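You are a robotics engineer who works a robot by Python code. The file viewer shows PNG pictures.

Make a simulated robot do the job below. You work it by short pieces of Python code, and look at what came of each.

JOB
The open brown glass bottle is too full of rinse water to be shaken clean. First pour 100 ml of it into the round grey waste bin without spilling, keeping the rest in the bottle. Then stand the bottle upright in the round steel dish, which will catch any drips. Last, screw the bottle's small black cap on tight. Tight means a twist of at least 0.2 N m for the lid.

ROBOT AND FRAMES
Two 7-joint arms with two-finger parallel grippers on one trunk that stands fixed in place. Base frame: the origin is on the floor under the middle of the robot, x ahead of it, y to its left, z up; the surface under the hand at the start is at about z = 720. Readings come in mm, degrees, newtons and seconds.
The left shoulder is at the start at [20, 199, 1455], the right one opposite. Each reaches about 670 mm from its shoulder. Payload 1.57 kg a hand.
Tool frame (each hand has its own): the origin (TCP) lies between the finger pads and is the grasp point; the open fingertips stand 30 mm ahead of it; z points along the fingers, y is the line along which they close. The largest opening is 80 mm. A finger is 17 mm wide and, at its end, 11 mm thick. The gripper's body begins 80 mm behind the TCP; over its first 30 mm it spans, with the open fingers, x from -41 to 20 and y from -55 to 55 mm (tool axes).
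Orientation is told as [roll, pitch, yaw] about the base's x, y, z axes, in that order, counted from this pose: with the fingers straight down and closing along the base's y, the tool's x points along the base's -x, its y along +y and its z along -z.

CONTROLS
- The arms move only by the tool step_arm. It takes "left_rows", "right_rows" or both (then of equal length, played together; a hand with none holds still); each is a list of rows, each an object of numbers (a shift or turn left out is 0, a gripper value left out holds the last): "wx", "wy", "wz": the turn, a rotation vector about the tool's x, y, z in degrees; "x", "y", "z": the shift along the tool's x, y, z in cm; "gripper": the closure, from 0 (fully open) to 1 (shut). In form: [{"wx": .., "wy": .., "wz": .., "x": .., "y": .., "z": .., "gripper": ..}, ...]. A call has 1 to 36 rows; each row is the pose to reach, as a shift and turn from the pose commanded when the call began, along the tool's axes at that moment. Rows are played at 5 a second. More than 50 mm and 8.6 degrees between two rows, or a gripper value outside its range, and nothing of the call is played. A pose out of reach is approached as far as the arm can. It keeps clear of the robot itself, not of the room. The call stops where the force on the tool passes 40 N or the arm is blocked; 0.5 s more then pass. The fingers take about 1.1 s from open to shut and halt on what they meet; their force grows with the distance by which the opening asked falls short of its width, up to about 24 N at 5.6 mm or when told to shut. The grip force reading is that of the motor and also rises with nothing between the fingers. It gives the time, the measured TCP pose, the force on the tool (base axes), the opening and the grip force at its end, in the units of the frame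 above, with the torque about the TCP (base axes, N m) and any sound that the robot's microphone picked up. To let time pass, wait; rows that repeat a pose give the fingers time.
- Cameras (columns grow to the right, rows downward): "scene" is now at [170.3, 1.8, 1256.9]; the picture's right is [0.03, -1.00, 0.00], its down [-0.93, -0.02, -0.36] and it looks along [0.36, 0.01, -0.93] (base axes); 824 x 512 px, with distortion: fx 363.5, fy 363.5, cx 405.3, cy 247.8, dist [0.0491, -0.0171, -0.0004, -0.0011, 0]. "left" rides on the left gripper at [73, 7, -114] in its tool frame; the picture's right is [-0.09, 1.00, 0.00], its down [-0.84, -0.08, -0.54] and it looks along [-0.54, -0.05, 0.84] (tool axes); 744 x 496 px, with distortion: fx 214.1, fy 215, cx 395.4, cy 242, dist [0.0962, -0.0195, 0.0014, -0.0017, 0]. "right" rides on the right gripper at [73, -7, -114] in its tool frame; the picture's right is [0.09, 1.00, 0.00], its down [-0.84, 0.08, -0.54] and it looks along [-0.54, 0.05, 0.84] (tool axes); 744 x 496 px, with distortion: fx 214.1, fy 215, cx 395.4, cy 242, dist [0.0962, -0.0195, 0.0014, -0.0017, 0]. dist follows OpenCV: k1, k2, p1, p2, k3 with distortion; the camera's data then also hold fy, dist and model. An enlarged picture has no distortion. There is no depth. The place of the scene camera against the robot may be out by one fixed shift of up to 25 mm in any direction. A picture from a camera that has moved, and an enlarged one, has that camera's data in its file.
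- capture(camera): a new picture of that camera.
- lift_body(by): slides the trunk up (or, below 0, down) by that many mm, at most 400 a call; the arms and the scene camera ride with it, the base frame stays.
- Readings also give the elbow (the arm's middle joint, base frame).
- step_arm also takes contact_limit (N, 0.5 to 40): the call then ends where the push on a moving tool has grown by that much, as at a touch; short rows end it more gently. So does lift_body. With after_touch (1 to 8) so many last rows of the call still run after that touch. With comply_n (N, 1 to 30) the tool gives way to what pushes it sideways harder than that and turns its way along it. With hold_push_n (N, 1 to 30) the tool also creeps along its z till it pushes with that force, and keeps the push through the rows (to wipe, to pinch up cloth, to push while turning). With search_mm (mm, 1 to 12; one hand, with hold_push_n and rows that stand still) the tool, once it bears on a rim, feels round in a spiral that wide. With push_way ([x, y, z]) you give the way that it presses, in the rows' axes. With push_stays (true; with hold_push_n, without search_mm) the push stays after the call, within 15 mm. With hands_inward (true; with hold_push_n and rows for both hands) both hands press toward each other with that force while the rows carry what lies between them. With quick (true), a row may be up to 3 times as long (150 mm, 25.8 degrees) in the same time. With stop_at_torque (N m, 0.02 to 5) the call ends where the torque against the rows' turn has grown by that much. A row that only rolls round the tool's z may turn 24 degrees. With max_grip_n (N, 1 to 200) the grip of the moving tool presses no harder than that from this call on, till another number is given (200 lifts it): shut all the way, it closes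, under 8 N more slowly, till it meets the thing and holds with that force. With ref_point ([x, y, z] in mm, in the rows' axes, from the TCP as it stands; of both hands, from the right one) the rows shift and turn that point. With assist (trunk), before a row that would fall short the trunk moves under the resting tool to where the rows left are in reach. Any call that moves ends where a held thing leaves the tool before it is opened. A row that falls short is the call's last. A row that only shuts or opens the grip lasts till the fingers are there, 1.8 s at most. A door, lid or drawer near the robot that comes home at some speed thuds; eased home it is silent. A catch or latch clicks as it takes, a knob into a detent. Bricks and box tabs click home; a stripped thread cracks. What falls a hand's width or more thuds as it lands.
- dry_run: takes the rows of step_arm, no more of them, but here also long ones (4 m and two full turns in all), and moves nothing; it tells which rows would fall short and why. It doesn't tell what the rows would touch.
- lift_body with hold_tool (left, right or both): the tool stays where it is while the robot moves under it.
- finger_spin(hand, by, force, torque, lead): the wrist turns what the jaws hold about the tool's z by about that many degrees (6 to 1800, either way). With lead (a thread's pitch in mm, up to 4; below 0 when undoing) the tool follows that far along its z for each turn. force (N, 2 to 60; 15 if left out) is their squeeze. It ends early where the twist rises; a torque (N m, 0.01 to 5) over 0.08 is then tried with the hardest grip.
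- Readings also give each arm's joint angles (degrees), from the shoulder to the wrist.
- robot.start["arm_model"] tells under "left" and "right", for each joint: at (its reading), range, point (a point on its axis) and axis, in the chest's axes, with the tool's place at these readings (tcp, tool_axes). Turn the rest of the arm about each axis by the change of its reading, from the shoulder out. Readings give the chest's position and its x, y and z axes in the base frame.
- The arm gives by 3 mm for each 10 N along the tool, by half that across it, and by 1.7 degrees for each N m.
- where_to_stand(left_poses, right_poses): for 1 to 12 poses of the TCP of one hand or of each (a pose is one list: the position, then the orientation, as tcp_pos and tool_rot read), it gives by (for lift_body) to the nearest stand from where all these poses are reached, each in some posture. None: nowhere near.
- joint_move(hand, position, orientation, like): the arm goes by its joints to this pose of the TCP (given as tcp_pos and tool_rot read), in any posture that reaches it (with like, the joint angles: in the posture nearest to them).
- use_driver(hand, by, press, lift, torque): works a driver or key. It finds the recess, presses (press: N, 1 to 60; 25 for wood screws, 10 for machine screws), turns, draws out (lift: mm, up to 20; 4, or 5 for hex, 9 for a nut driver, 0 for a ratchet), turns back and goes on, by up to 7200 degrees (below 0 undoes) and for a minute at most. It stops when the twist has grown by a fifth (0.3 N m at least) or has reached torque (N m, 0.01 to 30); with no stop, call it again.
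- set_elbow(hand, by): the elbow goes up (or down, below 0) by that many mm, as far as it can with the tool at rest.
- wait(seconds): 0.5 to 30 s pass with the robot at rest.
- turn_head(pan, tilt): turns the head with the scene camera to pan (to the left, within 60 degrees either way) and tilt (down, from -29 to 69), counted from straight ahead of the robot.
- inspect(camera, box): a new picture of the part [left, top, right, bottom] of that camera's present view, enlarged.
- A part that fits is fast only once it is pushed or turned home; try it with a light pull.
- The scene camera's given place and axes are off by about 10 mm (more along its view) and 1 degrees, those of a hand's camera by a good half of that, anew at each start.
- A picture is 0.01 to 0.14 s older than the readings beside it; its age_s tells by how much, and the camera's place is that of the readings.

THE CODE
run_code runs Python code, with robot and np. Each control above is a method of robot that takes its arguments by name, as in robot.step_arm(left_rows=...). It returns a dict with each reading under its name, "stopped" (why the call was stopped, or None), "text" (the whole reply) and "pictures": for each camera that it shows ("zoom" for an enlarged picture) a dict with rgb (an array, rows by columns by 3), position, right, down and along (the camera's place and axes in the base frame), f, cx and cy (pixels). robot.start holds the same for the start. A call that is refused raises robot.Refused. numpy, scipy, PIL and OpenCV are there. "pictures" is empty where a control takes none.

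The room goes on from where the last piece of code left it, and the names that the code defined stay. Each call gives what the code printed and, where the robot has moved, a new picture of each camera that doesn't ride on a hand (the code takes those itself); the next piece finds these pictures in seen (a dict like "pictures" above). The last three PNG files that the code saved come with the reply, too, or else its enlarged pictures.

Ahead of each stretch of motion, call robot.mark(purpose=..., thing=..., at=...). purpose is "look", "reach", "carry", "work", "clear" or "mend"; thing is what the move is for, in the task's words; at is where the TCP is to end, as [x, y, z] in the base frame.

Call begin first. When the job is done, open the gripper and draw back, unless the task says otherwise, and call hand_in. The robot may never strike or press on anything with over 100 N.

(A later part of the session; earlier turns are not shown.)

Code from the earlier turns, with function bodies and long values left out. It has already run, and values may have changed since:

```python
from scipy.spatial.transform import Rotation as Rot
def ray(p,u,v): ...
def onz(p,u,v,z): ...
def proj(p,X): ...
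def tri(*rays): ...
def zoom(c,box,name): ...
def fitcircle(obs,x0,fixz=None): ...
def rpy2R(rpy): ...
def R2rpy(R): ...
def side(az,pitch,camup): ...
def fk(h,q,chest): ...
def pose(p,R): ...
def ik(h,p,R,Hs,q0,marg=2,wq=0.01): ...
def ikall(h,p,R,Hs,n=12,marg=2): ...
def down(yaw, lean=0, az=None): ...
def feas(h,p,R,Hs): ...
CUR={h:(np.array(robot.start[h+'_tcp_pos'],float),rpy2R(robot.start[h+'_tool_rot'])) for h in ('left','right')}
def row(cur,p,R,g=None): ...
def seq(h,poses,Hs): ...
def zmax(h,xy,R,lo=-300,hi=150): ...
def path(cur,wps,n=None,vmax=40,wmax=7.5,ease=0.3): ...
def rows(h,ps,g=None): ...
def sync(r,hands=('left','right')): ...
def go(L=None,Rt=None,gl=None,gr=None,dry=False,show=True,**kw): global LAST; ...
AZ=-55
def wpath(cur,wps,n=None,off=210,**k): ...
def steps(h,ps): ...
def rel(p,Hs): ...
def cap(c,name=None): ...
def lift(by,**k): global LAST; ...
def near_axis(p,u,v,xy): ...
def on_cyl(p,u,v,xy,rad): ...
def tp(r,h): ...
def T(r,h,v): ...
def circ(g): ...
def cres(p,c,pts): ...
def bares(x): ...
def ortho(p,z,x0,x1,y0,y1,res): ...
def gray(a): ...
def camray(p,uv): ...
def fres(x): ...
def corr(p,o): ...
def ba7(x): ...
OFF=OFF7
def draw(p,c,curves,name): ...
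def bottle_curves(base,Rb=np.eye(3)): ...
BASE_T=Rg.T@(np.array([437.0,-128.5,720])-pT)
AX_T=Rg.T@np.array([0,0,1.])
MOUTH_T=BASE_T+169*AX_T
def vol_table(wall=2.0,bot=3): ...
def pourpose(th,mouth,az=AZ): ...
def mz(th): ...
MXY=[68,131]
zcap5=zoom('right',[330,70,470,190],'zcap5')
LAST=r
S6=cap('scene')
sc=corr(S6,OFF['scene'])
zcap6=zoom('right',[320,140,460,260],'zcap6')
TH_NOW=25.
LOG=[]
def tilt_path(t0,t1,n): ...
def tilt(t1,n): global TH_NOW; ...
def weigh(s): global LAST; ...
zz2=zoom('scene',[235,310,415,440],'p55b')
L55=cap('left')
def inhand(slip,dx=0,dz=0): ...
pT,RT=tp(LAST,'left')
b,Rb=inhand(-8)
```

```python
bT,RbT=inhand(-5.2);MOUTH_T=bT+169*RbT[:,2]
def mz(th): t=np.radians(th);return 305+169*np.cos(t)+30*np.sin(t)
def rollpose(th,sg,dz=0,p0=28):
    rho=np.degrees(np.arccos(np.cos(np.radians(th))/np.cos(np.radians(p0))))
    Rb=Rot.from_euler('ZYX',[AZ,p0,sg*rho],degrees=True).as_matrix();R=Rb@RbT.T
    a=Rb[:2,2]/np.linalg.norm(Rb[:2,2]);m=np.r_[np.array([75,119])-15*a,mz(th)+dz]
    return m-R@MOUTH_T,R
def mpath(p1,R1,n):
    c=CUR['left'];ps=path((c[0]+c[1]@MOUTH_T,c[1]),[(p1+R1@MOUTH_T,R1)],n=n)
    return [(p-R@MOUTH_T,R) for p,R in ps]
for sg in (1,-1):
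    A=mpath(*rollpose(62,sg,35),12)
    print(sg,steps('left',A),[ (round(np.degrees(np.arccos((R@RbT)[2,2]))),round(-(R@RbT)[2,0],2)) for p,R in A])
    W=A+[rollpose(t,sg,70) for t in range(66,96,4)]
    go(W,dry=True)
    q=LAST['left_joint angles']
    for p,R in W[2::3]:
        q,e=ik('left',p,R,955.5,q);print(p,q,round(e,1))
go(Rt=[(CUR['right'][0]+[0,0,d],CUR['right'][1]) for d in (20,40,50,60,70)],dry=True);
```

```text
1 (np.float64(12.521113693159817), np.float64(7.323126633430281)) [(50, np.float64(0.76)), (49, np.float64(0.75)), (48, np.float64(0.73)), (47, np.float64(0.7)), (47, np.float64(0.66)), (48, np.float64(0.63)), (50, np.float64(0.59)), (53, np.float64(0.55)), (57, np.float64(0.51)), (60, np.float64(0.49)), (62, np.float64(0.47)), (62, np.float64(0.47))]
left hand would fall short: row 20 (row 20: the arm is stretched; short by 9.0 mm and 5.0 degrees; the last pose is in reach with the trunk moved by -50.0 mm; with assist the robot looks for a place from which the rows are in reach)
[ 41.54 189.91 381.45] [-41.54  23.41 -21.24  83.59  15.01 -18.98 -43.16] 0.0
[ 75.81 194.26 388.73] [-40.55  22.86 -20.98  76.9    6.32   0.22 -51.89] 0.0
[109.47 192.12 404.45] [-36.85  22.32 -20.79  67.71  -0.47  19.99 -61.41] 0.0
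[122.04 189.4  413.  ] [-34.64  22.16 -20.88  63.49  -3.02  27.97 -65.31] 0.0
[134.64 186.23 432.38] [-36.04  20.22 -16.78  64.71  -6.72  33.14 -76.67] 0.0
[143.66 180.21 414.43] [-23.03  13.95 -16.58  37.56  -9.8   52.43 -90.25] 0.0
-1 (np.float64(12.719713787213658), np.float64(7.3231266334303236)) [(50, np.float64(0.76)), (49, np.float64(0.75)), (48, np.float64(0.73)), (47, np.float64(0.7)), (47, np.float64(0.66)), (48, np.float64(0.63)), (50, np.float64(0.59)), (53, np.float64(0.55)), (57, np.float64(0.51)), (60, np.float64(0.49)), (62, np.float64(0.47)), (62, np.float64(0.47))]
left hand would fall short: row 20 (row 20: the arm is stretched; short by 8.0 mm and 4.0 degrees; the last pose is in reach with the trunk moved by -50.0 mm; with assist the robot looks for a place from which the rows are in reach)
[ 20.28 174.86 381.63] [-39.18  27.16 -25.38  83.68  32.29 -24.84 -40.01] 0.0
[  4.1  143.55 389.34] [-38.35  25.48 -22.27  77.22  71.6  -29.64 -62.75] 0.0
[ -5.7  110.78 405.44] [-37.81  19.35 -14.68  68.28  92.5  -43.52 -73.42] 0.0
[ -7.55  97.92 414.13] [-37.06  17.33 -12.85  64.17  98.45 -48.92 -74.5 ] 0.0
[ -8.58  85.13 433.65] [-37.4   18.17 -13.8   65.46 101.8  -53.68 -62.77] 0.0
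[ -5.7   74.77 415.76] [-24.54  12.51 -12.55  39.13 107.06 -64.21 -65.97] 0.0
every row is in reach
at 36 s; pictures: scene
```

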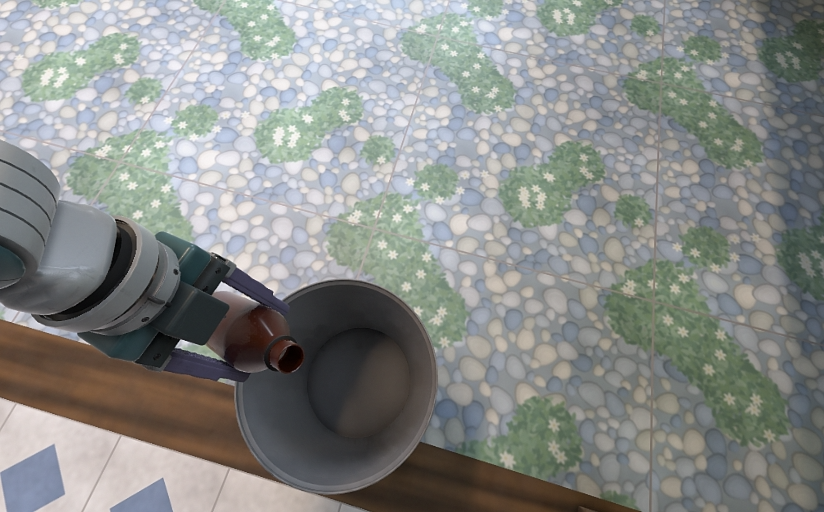

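```python
SG=-1
robot.mark(purpose='work',thing='pour 100 ml of rinse water into the round grey waste bin',at=[float(v) for v in rollpose(84,SG)[0]])
r=lift(-70,hold_tool='both')
A=mpath(*rollpose(62,SG),12)
t=go(A+[rollpose(t,SG) for t in range(66,92,4)],dry=True)
assert r['stopped'] is None and 'every' in t
r=go(A);TH_NOW=62
S7=cap('scene');u,v=proj(corr(S7,OFF['scene']),T(r,'left',MOUTH_T))[0];print(u,v)
BOX=[int(u-50),int(v-70),int(u+170),int(v+75)]
zz=zoom('scene',BOX,'p62');L62=cap('left','l62')
```

```text
time_s: 37.7
left_tcp_pos: [28.9, 184.7, 381.0]
left_tool_rot: [0.0, -15.2, -55.0]
left_contact_force: [-0.3, 0.9, -4.0]
left_moment: [-0.03, -0.1, 0.0]
left_grip_width: 58.8
left_grasp_force: 23.6
left_joint angles: [-52.4, 25.2, -14.4, 105.7, 16.5, -36.7, -38.2]
left_elbow: [-136.3, 294.1, 748.8]
right_tcp_pos: [483.8, -114.6, 806.5]
right_tool_rot: [-0.2, -15.0, 10.4]
right_contact_force: [0.4, 0.7, 0.6]
right_moment: [0.01, 0.0, 0.01]
right_grip_width: 80.2
right_grasp_force: 0.1
right_joint angles: [87.9, 11.4, -51.5, 56.3, 57.5, -106.2, 24.3]
right_elbow: [256.6, -224.3, 905.2]
right hand out of reach, approached as far as the arm can: row 1
trunk travel left (down, up): [-275.0, 965.0]
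chest position: [1.0, 0.3, 901.2]
chest axes: [[1.0, 0.0, 0.0], [0.0, 1.0, -0.0002], [0.0, 0.0002, 1.0]]
head pan, tilt: [60.0, 68.8]
left hand would fall short: row 19 (row 19: the arm is stretched; short by 9.0 mm and 5.0 degrees; the last pose is in reach with the trunk moved by -50.0 mm; with assist the robot looks for a place from which the rows are in reach)
Traceback (most recent call last):
  File "code36", line 7, in <module>
    assert r['stopped'] is None and 'every' in t
           ^^^^^^^^^^^^^^^^^^^^^^^^^^^^^^^^^^^^^
AssertionError
at 38 s; pictures: scene
```

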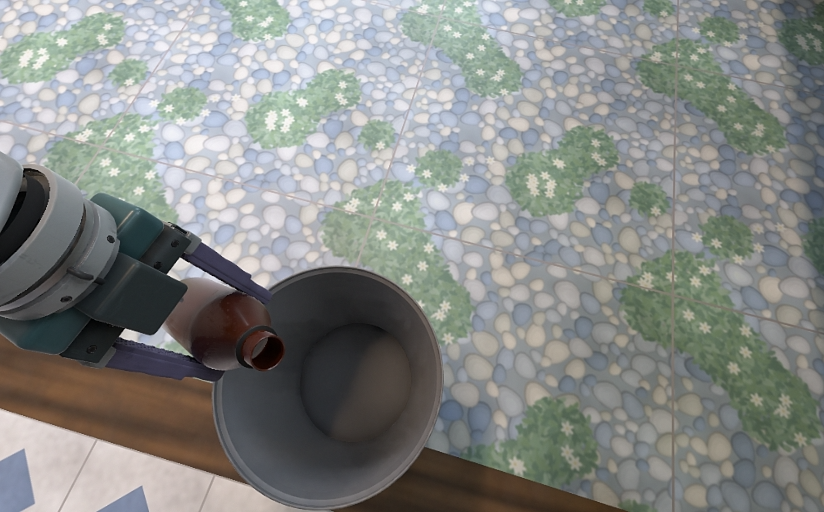

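```python
def rp(t): return rollpose(t,SG,np.interp(t,[62,78,90,94],[0,2,19,28]))
A=mpath(*rp(62),12)
t=go(A+[rp(t) for t in range(66,96,4)],dry=True)
assert 'every' in t
r=go(A);TH_NOW=62
S7=cap('scene');u,v=proj(corr(S7,OFF['scene']),T(r,'left',MOUTH_T))[0];print(u,v)
BOX=[int(u-50),int(v-70),int(u+170),int(v+75)]
zz=zoom('scene',BOX,'p62');L62=cap('left','l62')
```

```text
every row is in reach
time_s: 40.4
left_tcp_pos: [-5.9, 96.0, 378.1]
left_tool_rot: [-50.0, -12.9, -3.2]
left_contact_force: [-0.8, 0.3, -4.0]
left_moment: [0.08, -0.1, -0.02]
left_grip_width: 58.8
left_grasp_force: 23.5
left_joint angles: [-39.5, 25.6, -22.8, 73.8, 105.7, -40.4, -69.8]
left_elbow: [-103.8, 293.6, 717.0]
right_tcp_pos: [484.2, -114.5, 805.9]
right_tool_rot: [-0.2, -14.9, 10.4]
right_contact_force: [0.4, 0.1, -0.3]
right_moment: [0.03, 0.0, 0.0]
right_grip_width: 80.2
right_grasp_force: 0.0
right_joint angles: [87.9, 11.3, -51.5, 56.2, 57.5, -106.1, 24.2]
right_elbow: [258.9, -228.2, 907.9]
left joints allow a turn about the tool's z of: [100.0, -270.0]
trunk travel left (down, up): [-275.0, 965.0]
chest position: [1.1, 0.4, 901.3]
chest axes: [[1.0, 0.0, 0.0001], [0.0, 1.0, -0.0001], [-0.0001, 0.0001, 1.0]]
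head pan, tilt: [60.0, 68.8]
282.68136755051574 382.74049432903564
at 40 s; pictures: scene, p62.png, l62.png
```

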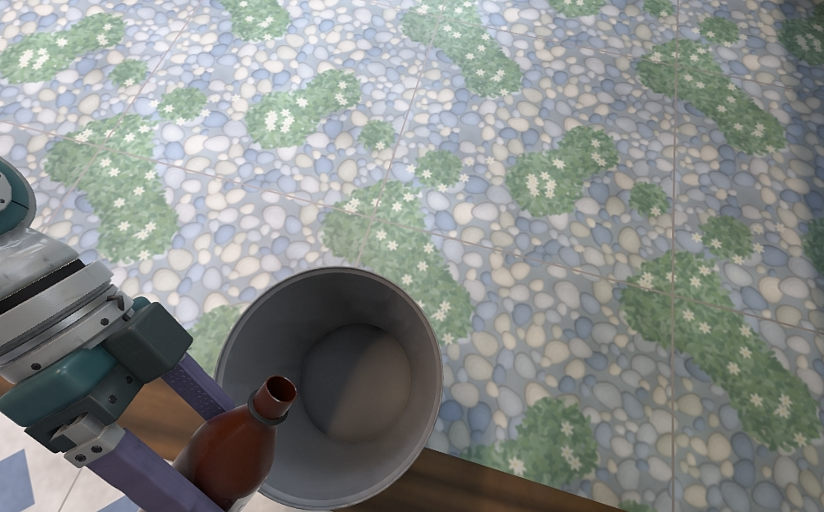

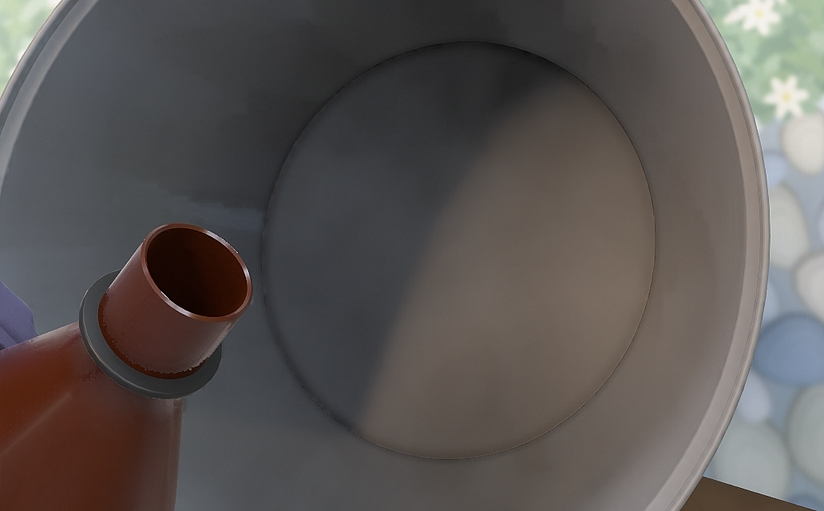

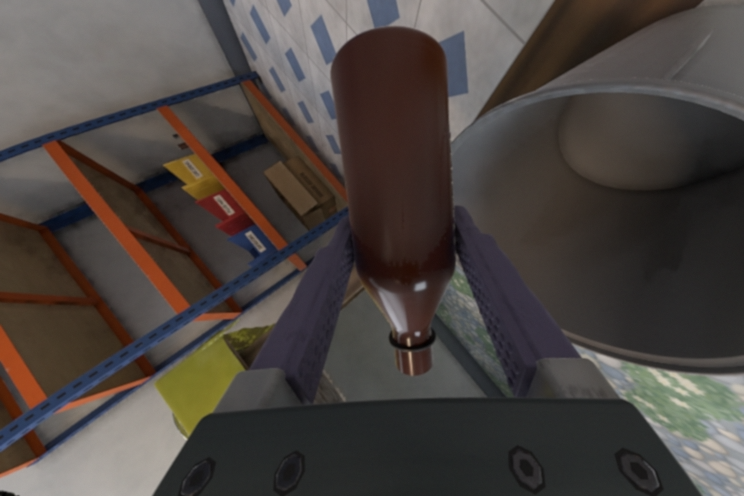

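```python
def tilt_path(t0,t1,n):
    u=np.arange(1,n+1)/n;u=u*u*(3-2*u) if n>3 else u
    return [rp(t) for t in t0+(t1-t0)*u]
tilt(70,6)
zz=zoom('scene',BOX,'p70a')
weigh(10)
zz=zoom('scene',BOX,'p70b');cap('left','l70');
```

```text
tilt 70 41.8 None [-9.7, 88.9, 369.6] [-54.7, -6.5, 2.1] [0.3, -0.1, -5.3]
weigh (52.2, 70, 10, [-0.05, -0.09, -4.44], [0.07, 0.11, 0.05]) [0.06, -0.12, -0.02] []
at 52 s; pictures: scene, p70a.png, p70b.png, l70.png
```

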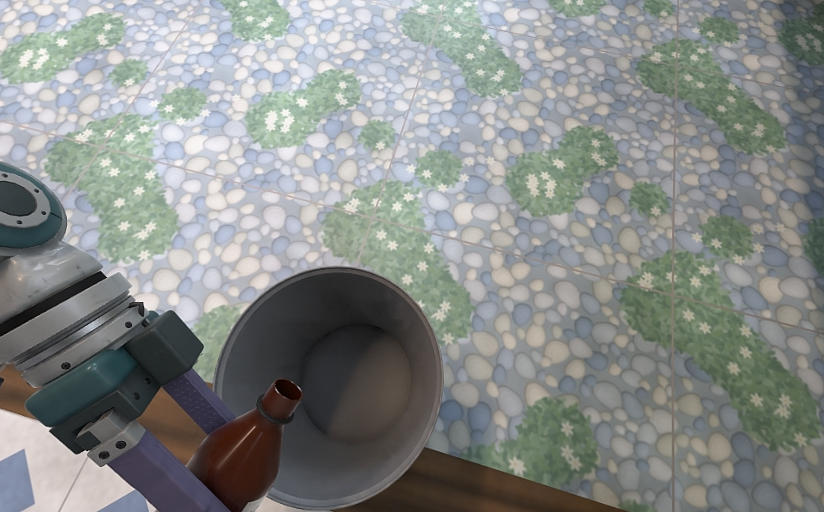

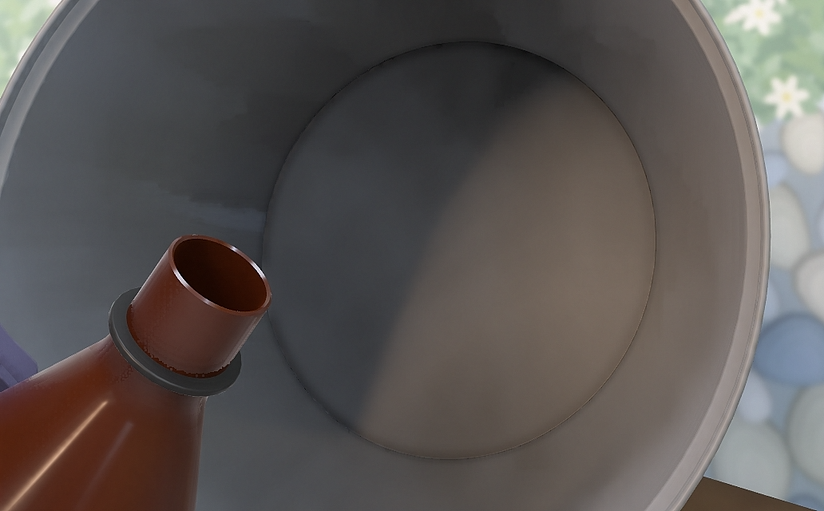

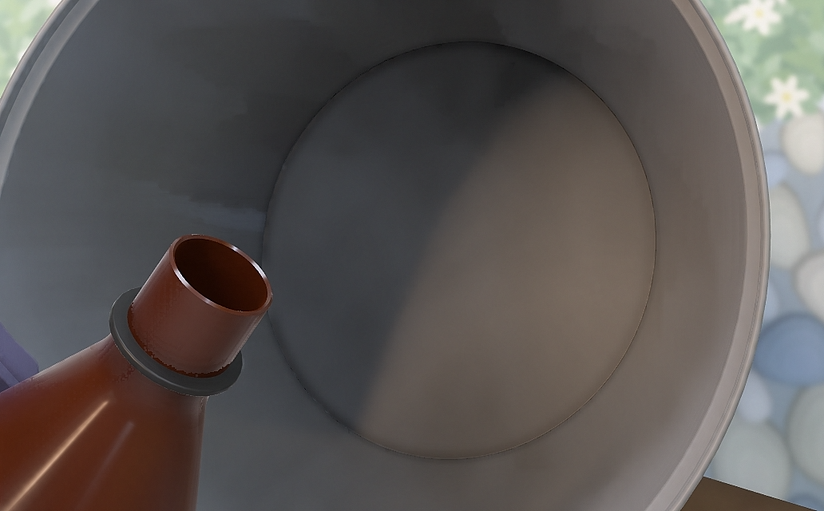

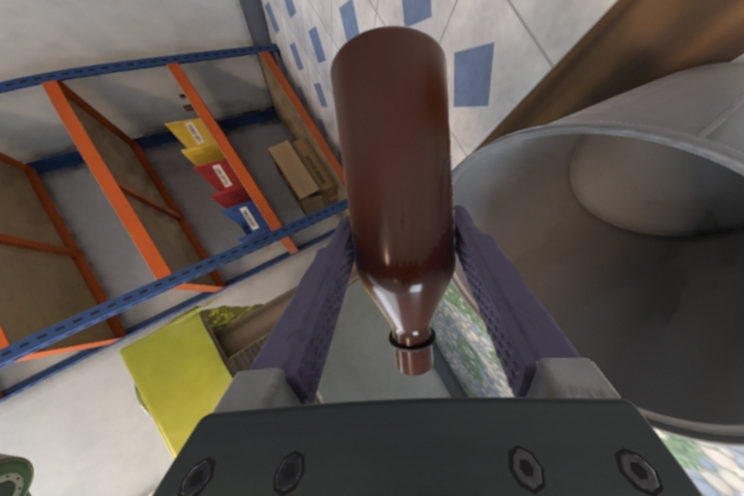

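```python
def weighn(n,s=0.5):
    global LAST
    a=[]
    for i in range(n):
        r=robot.wait(seconds=s);LAST=r;LOG.append((r['time_s'],TH_NOW,s,r['left_mean force'],r['right_mean force']))
        a.append(r['left_mean force']+r['right_mean force'])
    a=np.array(a);print('t',r['time_s'],'th',TH_NOW,'fz',a[:,2],'mean',a.mean(0).round(3).tolist(),'sd',a.std(0,ddof=1));return a
a=weighn(8)
```

```text
t 56.2 th 70 fz [-4.43 -4.2  -4.35 -4.21 -4.68 -4.79 -4.3  -4.51] mean [-0.069, 0.085, -4.434, 0.025, 0.095, -0.199] sd [0.14 0.1  0.21 0.1  0.24 0.29]
at 56 s; pictures: scene
```

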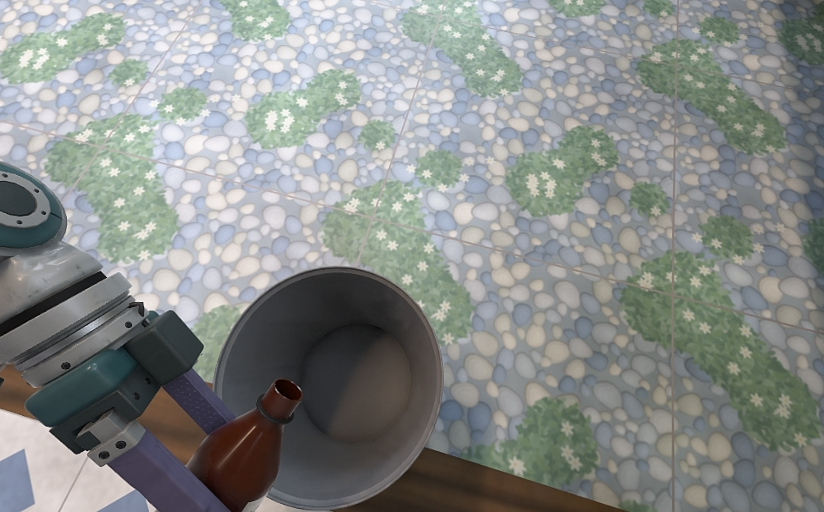

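```python
W0=4.43
tilt(78,7)
zz=zoom('scene',BOX,'p78a');cap('left','l78')
a=weighn(2,2)
zz=zoom('scene',BOX,'p78b')
```

```text
tilt 78 58.1 None [-6.4, 79.2, 358.0] [-59.0, 0.4, 6.5] [0.4, 0.2, -4.9]
t 62.7 th 78 fz [-4.62 -4.25] mean [-0.045, 0.11, -4.435, 0.085, 0.07, -0.005] sd [0.02 0.01 0.26 0.02 0.16 0.09]
at 63 s; pictures: scene, p78a.png, l78.png, p78b.png
```

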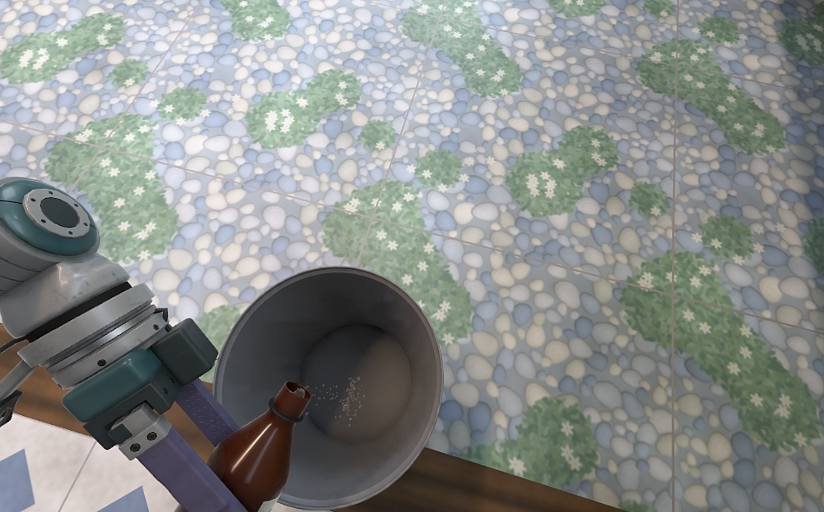

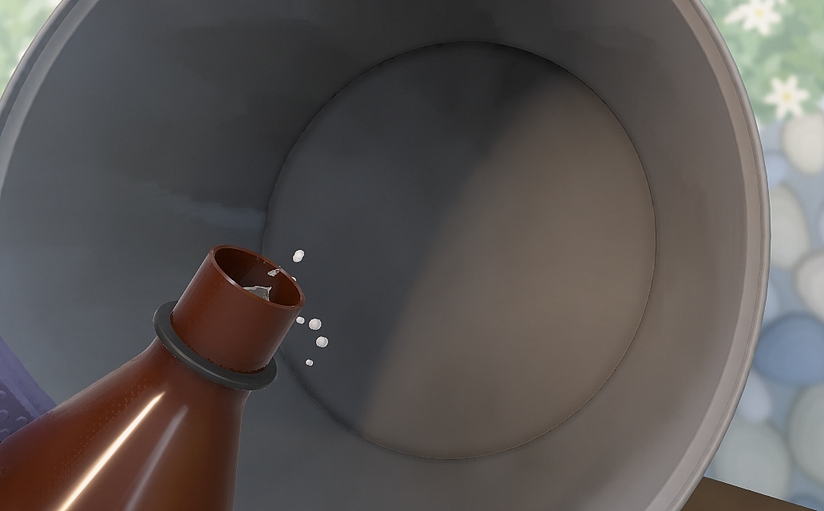

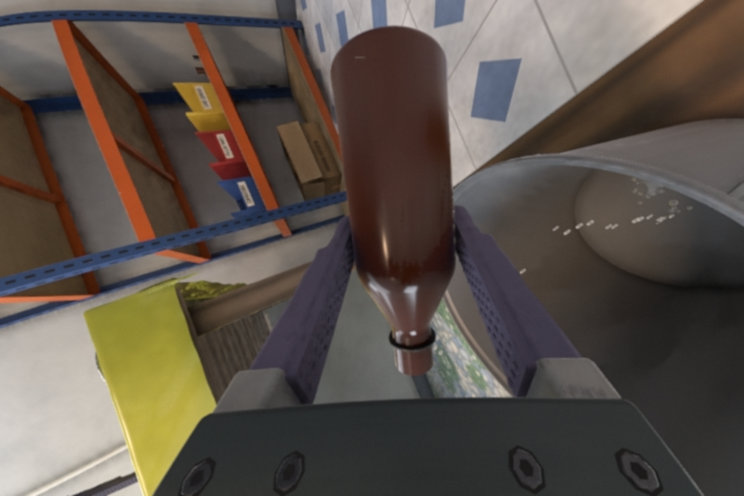

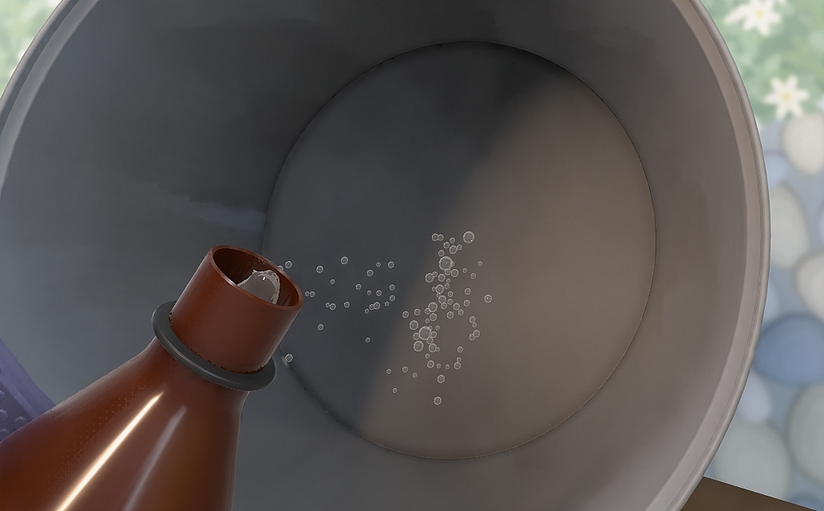

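```python
tilt(83.5,12)
zz=zoom('scene',BOX,'p83a');cap('left','l83')
a=weighn(4,2.5)
zz=zoom('scene',BOX,'p83b')
```

```text
tilt 83.5 65.4 None [-5.4, 76.8, 358.2] [-61.7, 5.1, 9.2] [0.4, 0.6, -4.3]
t 76.1 th 83.5 fz [-3.98 -3.89 -3.94 -3.95] mean [-0.03, -0.02, -3.94, 0.103, -0.018, -0.012] sd [0.14 0.15 0.04 0.09 0.11 0.07]
at 76 s; pictures: scene, p83a.png, l83.png, p83b.png
```

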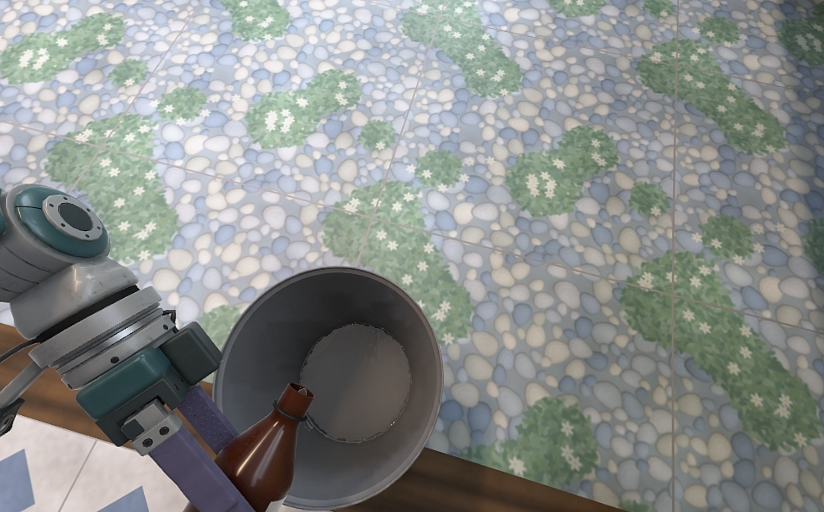

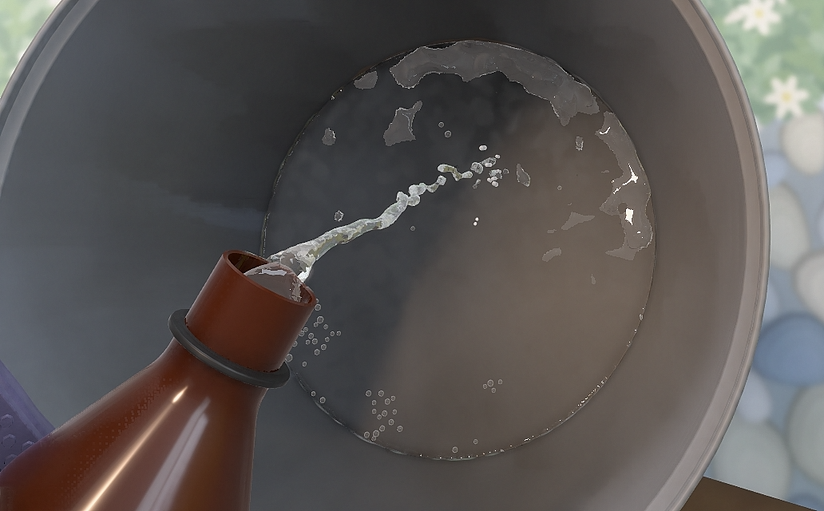

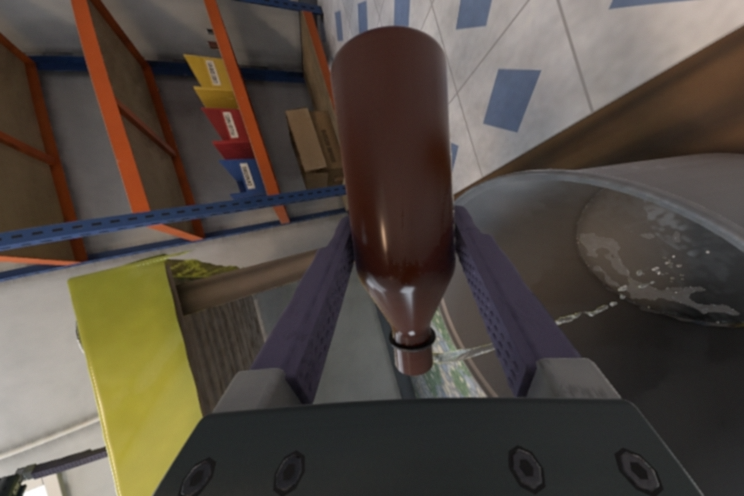

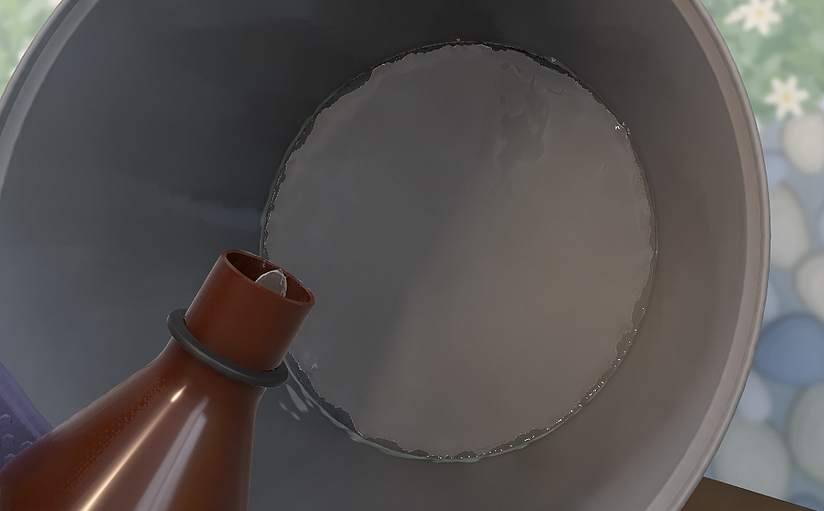

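```python
def truetilt(): 
    R=tp(LAST,'left')[1];return round(float(np.degrees(np.arccos((R@RbT)[2,2]))),2)
print(truetilt())
tilt(86.7,8)
zz=zoom('scene',BOX,'p86a')
a=weighn(5,2.5)
print(truetilt())
zz=zoom('scene',BOX,'p86b');cap('left','l86');
```

```text
83.07
tilt 86.7 78.7 None [-4.1, 73.8, 358.1] [-62.9, 8.5, 10.9] [-0.5, -0.1, -3.0]
t 91.6 th 86.7 fz [-3.63 -3.5  -3.4  -3.64 -3.3 ] mean [-0.03, -0.002, -3.494, -0.024, 0.034, -0.022] sd [0.1  0.12 0.15 0.03 0.09 0.08]
86.67
at 92 s; pictures: scene, p86a.png, p86b.png, l86.png
```

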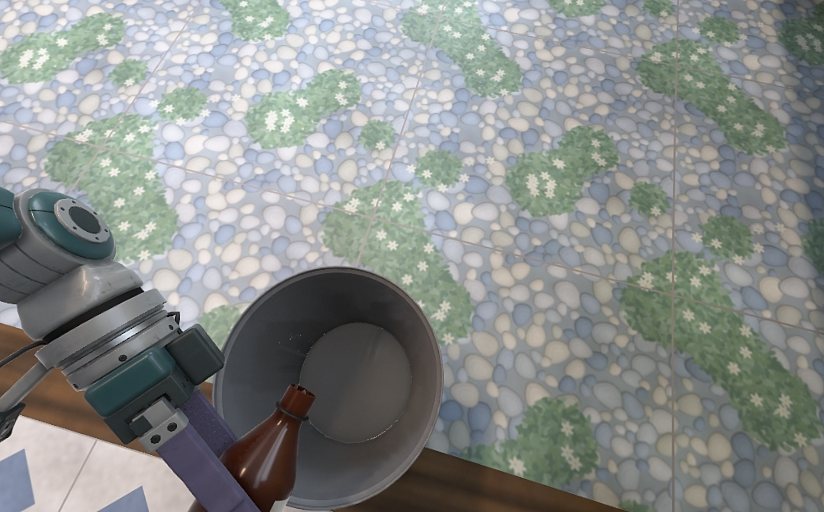

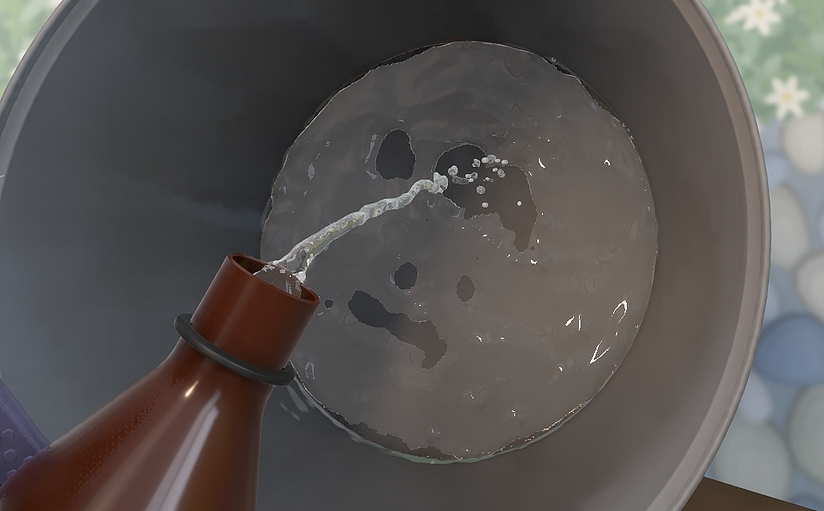

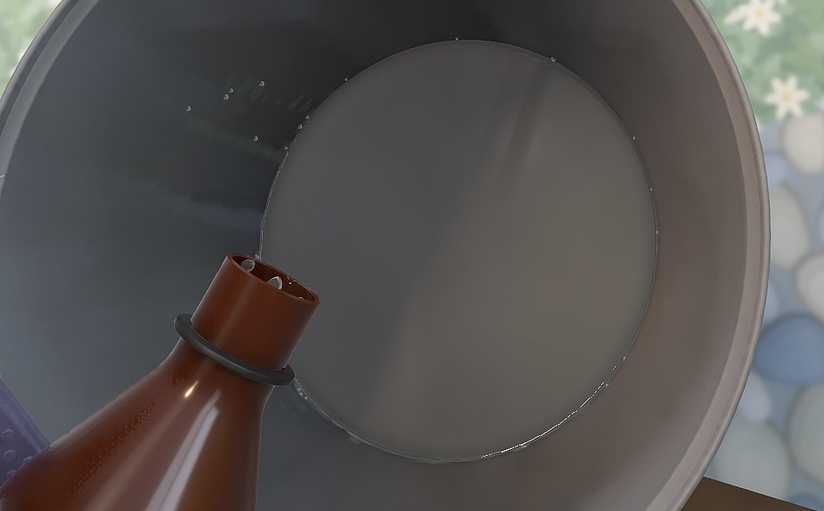

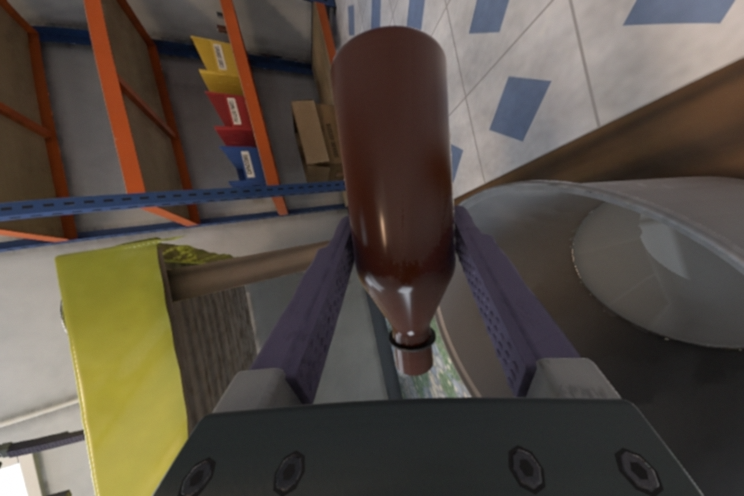

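```python
a=weighn(2,3)
w=[l[3][2] for l in LOG if l[1]==86.7][1:];print(np.mean(w),(W0+np.mean(w))/9.81*1000)
def upright(base,az): 
    R=Rot.from_euler('Z',az,degrees=True).as_matrix()@RbT.T;return np.array(base,float)-R@bT,R
Hn=LAST['chest position'][2]
for Hs in (1040,1056,1070):
  for xy in ([358,-296],[356,-290]):
    for az in (-65,-72):
        p,R=upright([*xy,734],az);q,e=ik('left',p,R,Hs,[70,-18,-100,55,0,-10,80],0.5,0.002);print(Hs,xy,az,p,q,round(e,1))
```

```text
t 97.6 th 86.7 fz [-3.3  -3.44] mean [-0.02, 0.07, -3.37, -0.025, 0.075, 0.0] sd [0.1  0.14 0.1  0.04 0.19 0.07]
-3.43 101.93679918450556
1040 [358, -296] -65 [ 353.96 -289.13  826.34] [  79.94  -22.14 -112.31   60.58   18.87  -18.43   79.53] 0.0
1040 [358, -296] -72 [ 354.83 -288.69  826.34] [  82.77  -22.5  -117.13   55.8    23.45   -5.74   77.51] 0.0
1040 [356, -290] -65 [ 351.96 -283.13  826.34] [  79.71  -20.06 -111.29   63.95   17.57  -20.04   79.45] 0.0
1040 [356, -290] -72 [ 352.83 -282.69  826.34] [  83.66  -20.71 -117.35   59.42   14.7    -7.13   86.53] 0.0
1056 [358, -296] -65 [ 353.96 -289.13  826.34] [  75.55  -22.5  -111.48   57.43   16.49  -17.28   77.4 ] 0.0
1056 [358, -296] -72 [ 354.83 -288.69  826.34] [  77.29  -22.5  -114.28   52.35   35.26   -5.29   59.02] 0.0
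1056 [356, -290] -65 [ 351.96 -283.13  826.34] [  76.01  -20.58 -111.37   60.96   14.33  -18.76   79.43] 0.0
1056 [356, -290] -72 [ 352.83 -282.69  826.34] [  79.61  -21.2  -116.99   56.2    11.96   -6.08   85.66] 0.0
1070 [358, -296] -65 [ 353.96 -289.13  826.34] [  70.18  -22.5  -108.14   54.18   16.9   -16.31   69.77] 0.0
1070 [358, -296] -72 [ 354.83 -288.69  826.34] [  71.56  -22.5  -109.72   48.73   54.92   -5.63   31.15] 0.0
1070 [356, -290] -65 [ 351.96 -283.13  826.34] [  72.71  -21.15 -111.33   57.92   11.47  -17.34   79.38] 0.0
1070 [356, -290] -72 [ 352.83 -282.69  826.34] [  76.01  -21.81 -116.59   52.87    9.46   -4.79   84.94] 0.0
at 98 s; pictures: scene
```

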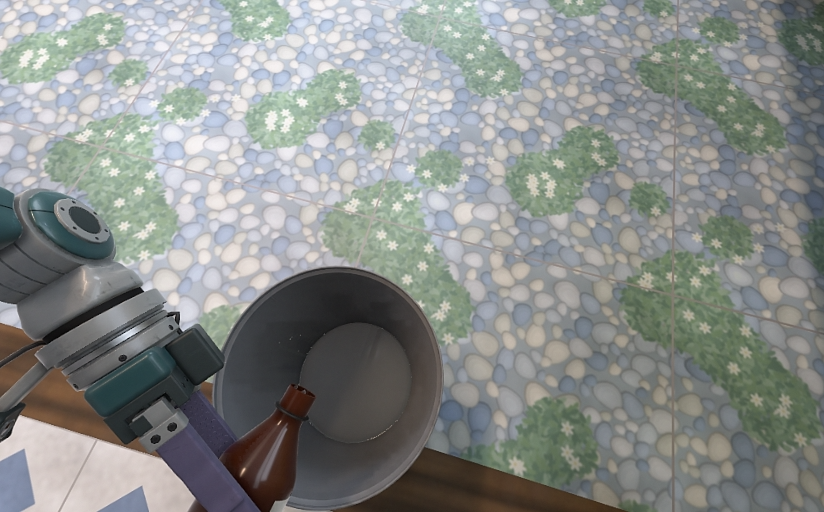

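```python
c5=[(280,358),(295,324),(331,310),(368,325),(382,358),(368,394),(331,408),(294,394)]
c6=[(294,277),(312,241),(358,226),(405,241),(424,276),(405,313),(359,328),(313,313)]
for z in (734,735,736):print(fitcircle([(corr(zcap5,OFF['right']),c5)],[511,-111,15,z],z),fitcircle([(corr(zcap6,OFF['right']),c6)],[511,-111,15,z],z))
c=CUR['left']
def mo(a): return (a[0]+a[1]@MOUTH_T,a[1])
U=upright([72,116,345],AZ)
ps=path(mo(c),[mo(rp(70)),mo(rp(50)),mo(U)],wmax=7)
A=[(p-R@MOUTH_T,R) for p,R in ps]
print(len(A),steps('left',A),[round(np.vstack(bottle_curves(p+R@bT,R@RbT))[:,2].min()) for p,R in A])
assert 'every' in go(A,dry=True)
robot.mark(purpose='work',thing='end the pour: right the brown glass bottle over the waste bin',at=[float(v) for v in U[0]])
r=go(A)
L8=cap('left','l8');R8=r
```

```text
(array([ 512.08, -110.83,   14.89,  734.  ]), np.float64(0.17875100054139945)) (array([ 511.08, -112.21,   14.81,  734.  ]), np.float64(0.24418120495221507))
(array([ 511.59, -110.91,   14.83,  735.  ]), np.float64(0.17807329636587121)) (array([ 510.3 , -112.35,   14.72,  735.  ]), np.float64(0.24269272293618474))
(array([ 511.1 , -110.99,   14.77,  736.  ]), np.float64(0.17739559229776886)) (array([ 509.51, -112.48,   14.63,  736.  ]), np.float64(0.24120423995358797))
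20 (np.float64(12.107573344496421), np.float64(6.7255042309967115)) [319, 319, 316, 313, 310, 307, 305, 305, 306, 306, 307, 309, 313, 318, 326, 333, 340, 344, 346, 346]
every row is in reach
time_s: 101.7
left_tcp_pos: [67.9, 122.7, 436.3]
left_tool_rot: [-0.3, -64.8, -54.7]
left_contact_force: [0.4, -0.1, -3.3]
left_moment: [-0.01, 0.0, 0.03]
left_grip_width: 58.7
left_grasp_force: 23.0
left_joint angles: [-48.2, 13.5, 1.9, 79.5, 118.1, -54.6, -144.1]
left_elbow: [-134.2, 255.5, 727.5]
right_tcp_pos: [484.0, -114.5, 805.8]
right_tool_rot: [-0.2, -14.9, 10.4]
right_contact_force: [0.1, -0.2, 0.4]
right_moment: [0.02, 0.0, 0.01]
right_grip_width: 80.2
right_grasp_force: 0.0
right_joint angles: [88.0, 11.3, -51.5, 56.1, 57.5, -106.1, 24.2]
right_elbow: [258.9, -228.2, 907.9]
left joints allow a turn about the tool's z of: [30.0, -340.0]
trunk travel left (down, up): [-275.0, 965.0]
chest position: [0.9, 0.4, 900.9]
chest axes: [[1.0, 0.0, -0.0001], [0.0, 1.0, -0.0001], [0.0001, 0.0001, 1.0]]
head pan, tilt: [60.0, 68.8]
at 102 s; pictures: scene, l8.png
```

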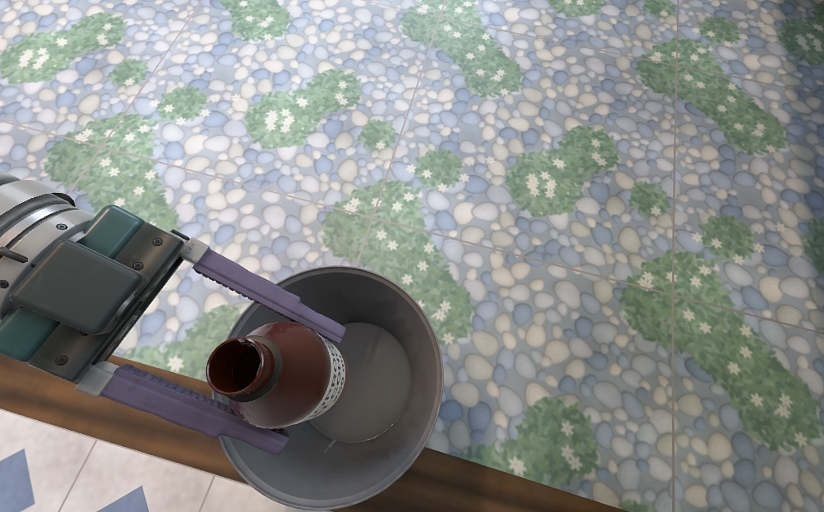

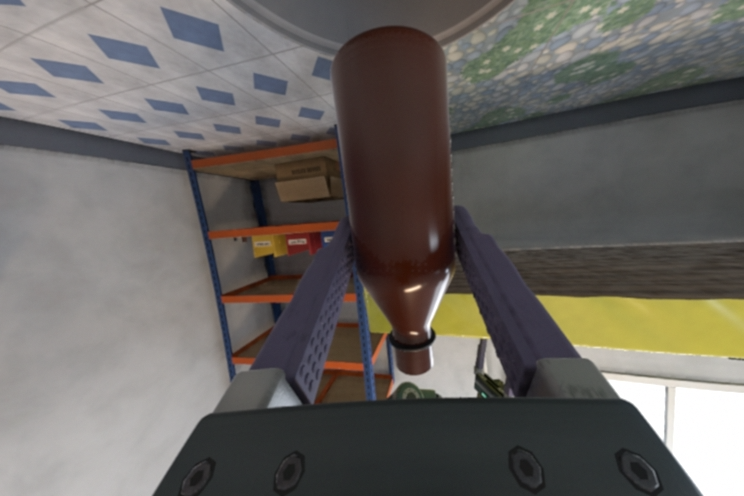

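```python
LEAN=14
Rc=down(10,LEAN);pc_=np.array([510.5,-112,730])-24.4*Rc[:,2]
m=tp(LAST,'right');CUR['right']=((CUR['right'][0]+m[0])/2,CUR['right'][1])
Rp=path(CUR['right'],[(pc_,Rc)],n=7)
assert 'every' in go(Rt=Rp,dry=True)
robot.mark(purpose='reach',thing='small black cap',at=[float(v) for v in pc_])
r=go(Rt=Rp,gr=0.42);R9=r;print(pc_)
z9=zoom('right',[320,165,460,265],'z9')
th=np.linspace(0,2*np.pi,40,endpoint=False)
draw(z9,'right',[np.stack([510.5+14.8*np.cos(th),-112+14.8*np.sin(th),np.full(40,z)],1) for z in (720,735)]+[[T(r,'right',[x,y*r['right_grip_width']/2,z]) for x in (-8.5,8.5) for y in (-1,1) for z in range(0,31,3)]],'z9d')
```

```text
every row is in reach
time_s: 103.5
left_tcp_pos: [68.2, 122.4, 436.6]
left_tool_rot: [-0.4, -64.8, -54.6]
left_contact_force: [-0.3, -1.1, -2.6]
left_moment: [0.0, 0.01, 0.03]
left_grip_width: 58.7
left_grasp_force: 23.1
left_joint angles: [-48.2, 13.5, 1.9, 79.7, 118.0, -54.5, -143.9]
left_elbow: [-136.2, 254.7, 726.0]
right_tcp_pos: [505.0, -112.6, 752.2]
right_tool_rot: [-0.3, -14.1, 10.5]
right_contact_force: [-0.8, 0.2, 0.5]
right_moment: [0.0, -0.01, 0.0]
right_grip_width: 45.9
right_grasp_force: 0.0
right_joint angles: [84.0, 7.8, -53.5, 46.3, 54.4, -97.2, 19.3]
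right_elbow: [260.3, -210.8, 892.9]
right joints allow a turn about the tool's z of: [160.0, -190.0]
trunk travel left (down, up): [-275.0, 965.0]
chest position: [1.0, 0.4, 900.9]
chest axes: [[1.0, 0.0, 0.0], [0.0, 1.0, -0.0001], [0.0, 0.0001, 1.0]]
head pan, tilt: [60.0, 68.8]
[ 504.69 -113.03  753.68]
at 104 s; pictures: scene, z9.png, z9d.png
```

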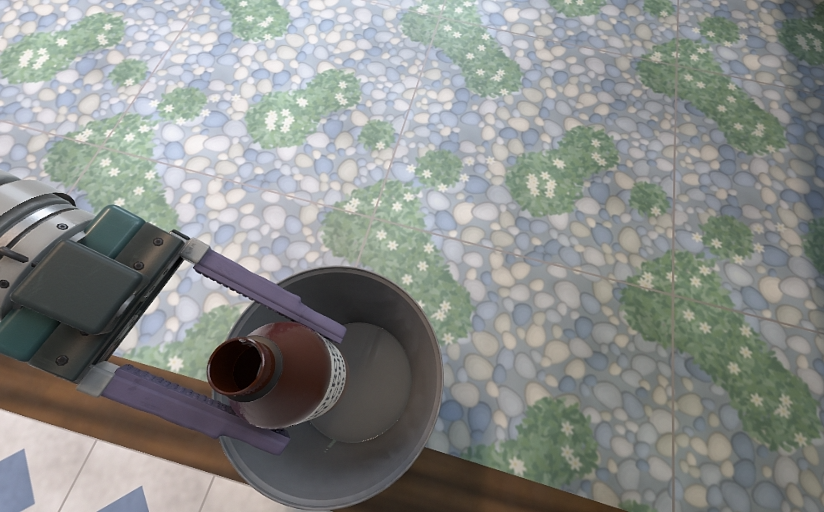

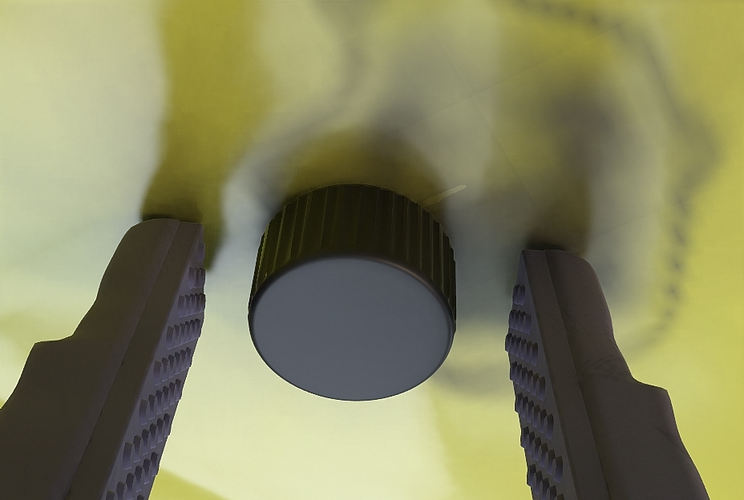

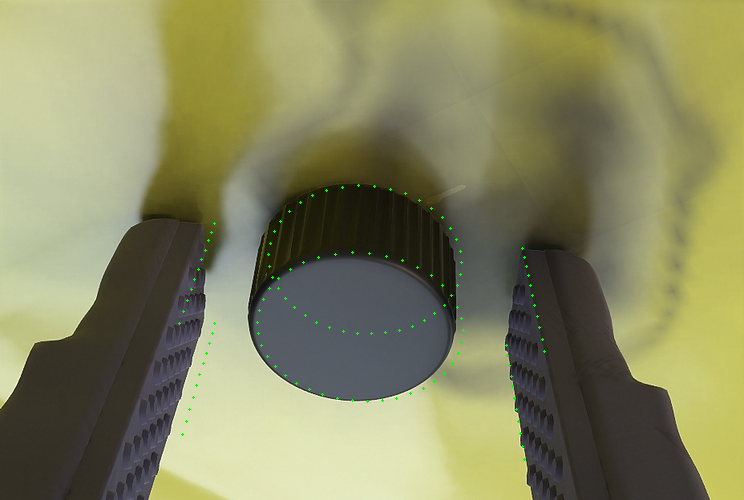

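```python
r=go(Rt=[CUR['right']],gr=1.0,show=False);R10=r
print(r['right_tcp_pos'],r['right_tool_rot'],r['right_grip_width'],r['right_grasp_force'],r['right_contact_force'])
z10=zoom('right',[320,165,460,265],'z10')
assert 25<r['right_grip_width']<32
robot.mark(purpose='carry',thing='small black cap',at=[505,-113,908])
r=lift(155);R11=r
z11=zoom('right',[320,165,460,265],'z11')
```

```text
[504.8, -112.6, 752.6] [-0.3, -14.1, 10.5] 28.6 24.0 [0.6, 0.4, 0.3]
time_s: 107.2
left_tcp_pos: [67.1, 120.9, 591.4]
left_tool_rot: [0.1, -65.1, -55.1]
left_contact_force: [0.6, 0.8, -3.6]
left_moment: [0.06, 0.03, 0.03]
left_grip_width: 58.7
left_grasp_force: 23.3
left_joint angles: [-47.9, 13.8, 1.2, 79.0, 119.2, -54.4, -145.1]
left_elbow: [-135.6, 256.5, 879.3]
right_tcp_pos: [503.5, -113.9, 905.9]
right_tool_rot: [-0.3, -14.1, 10.5]
right_contact_force: [0.0, -0.3, -0.2]
right_moment: [0.01, 0.0, 0.01]
right_grip_width: 28.6
right_grasp_force: 24.3
right_joint angles: [84.3, 8.2, -54.6, 46.6, 55.4, -96.9, 19.7]
right_elbow: [259.1, -210.7, 1046.5]
trunk travel left (down, up): [-430.0, 810.0]
chest position: [0.3, -0.2, 1055.1]
chest axes: [[1.0, 0.0, -0.0001], [0.0, 1.0, 0.0], [0.0001, 0.0, 1.0]]
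head pan, tilt: [60.0, 68.8]
at 107 s; pictures: scene, z10.png, z11.png
```

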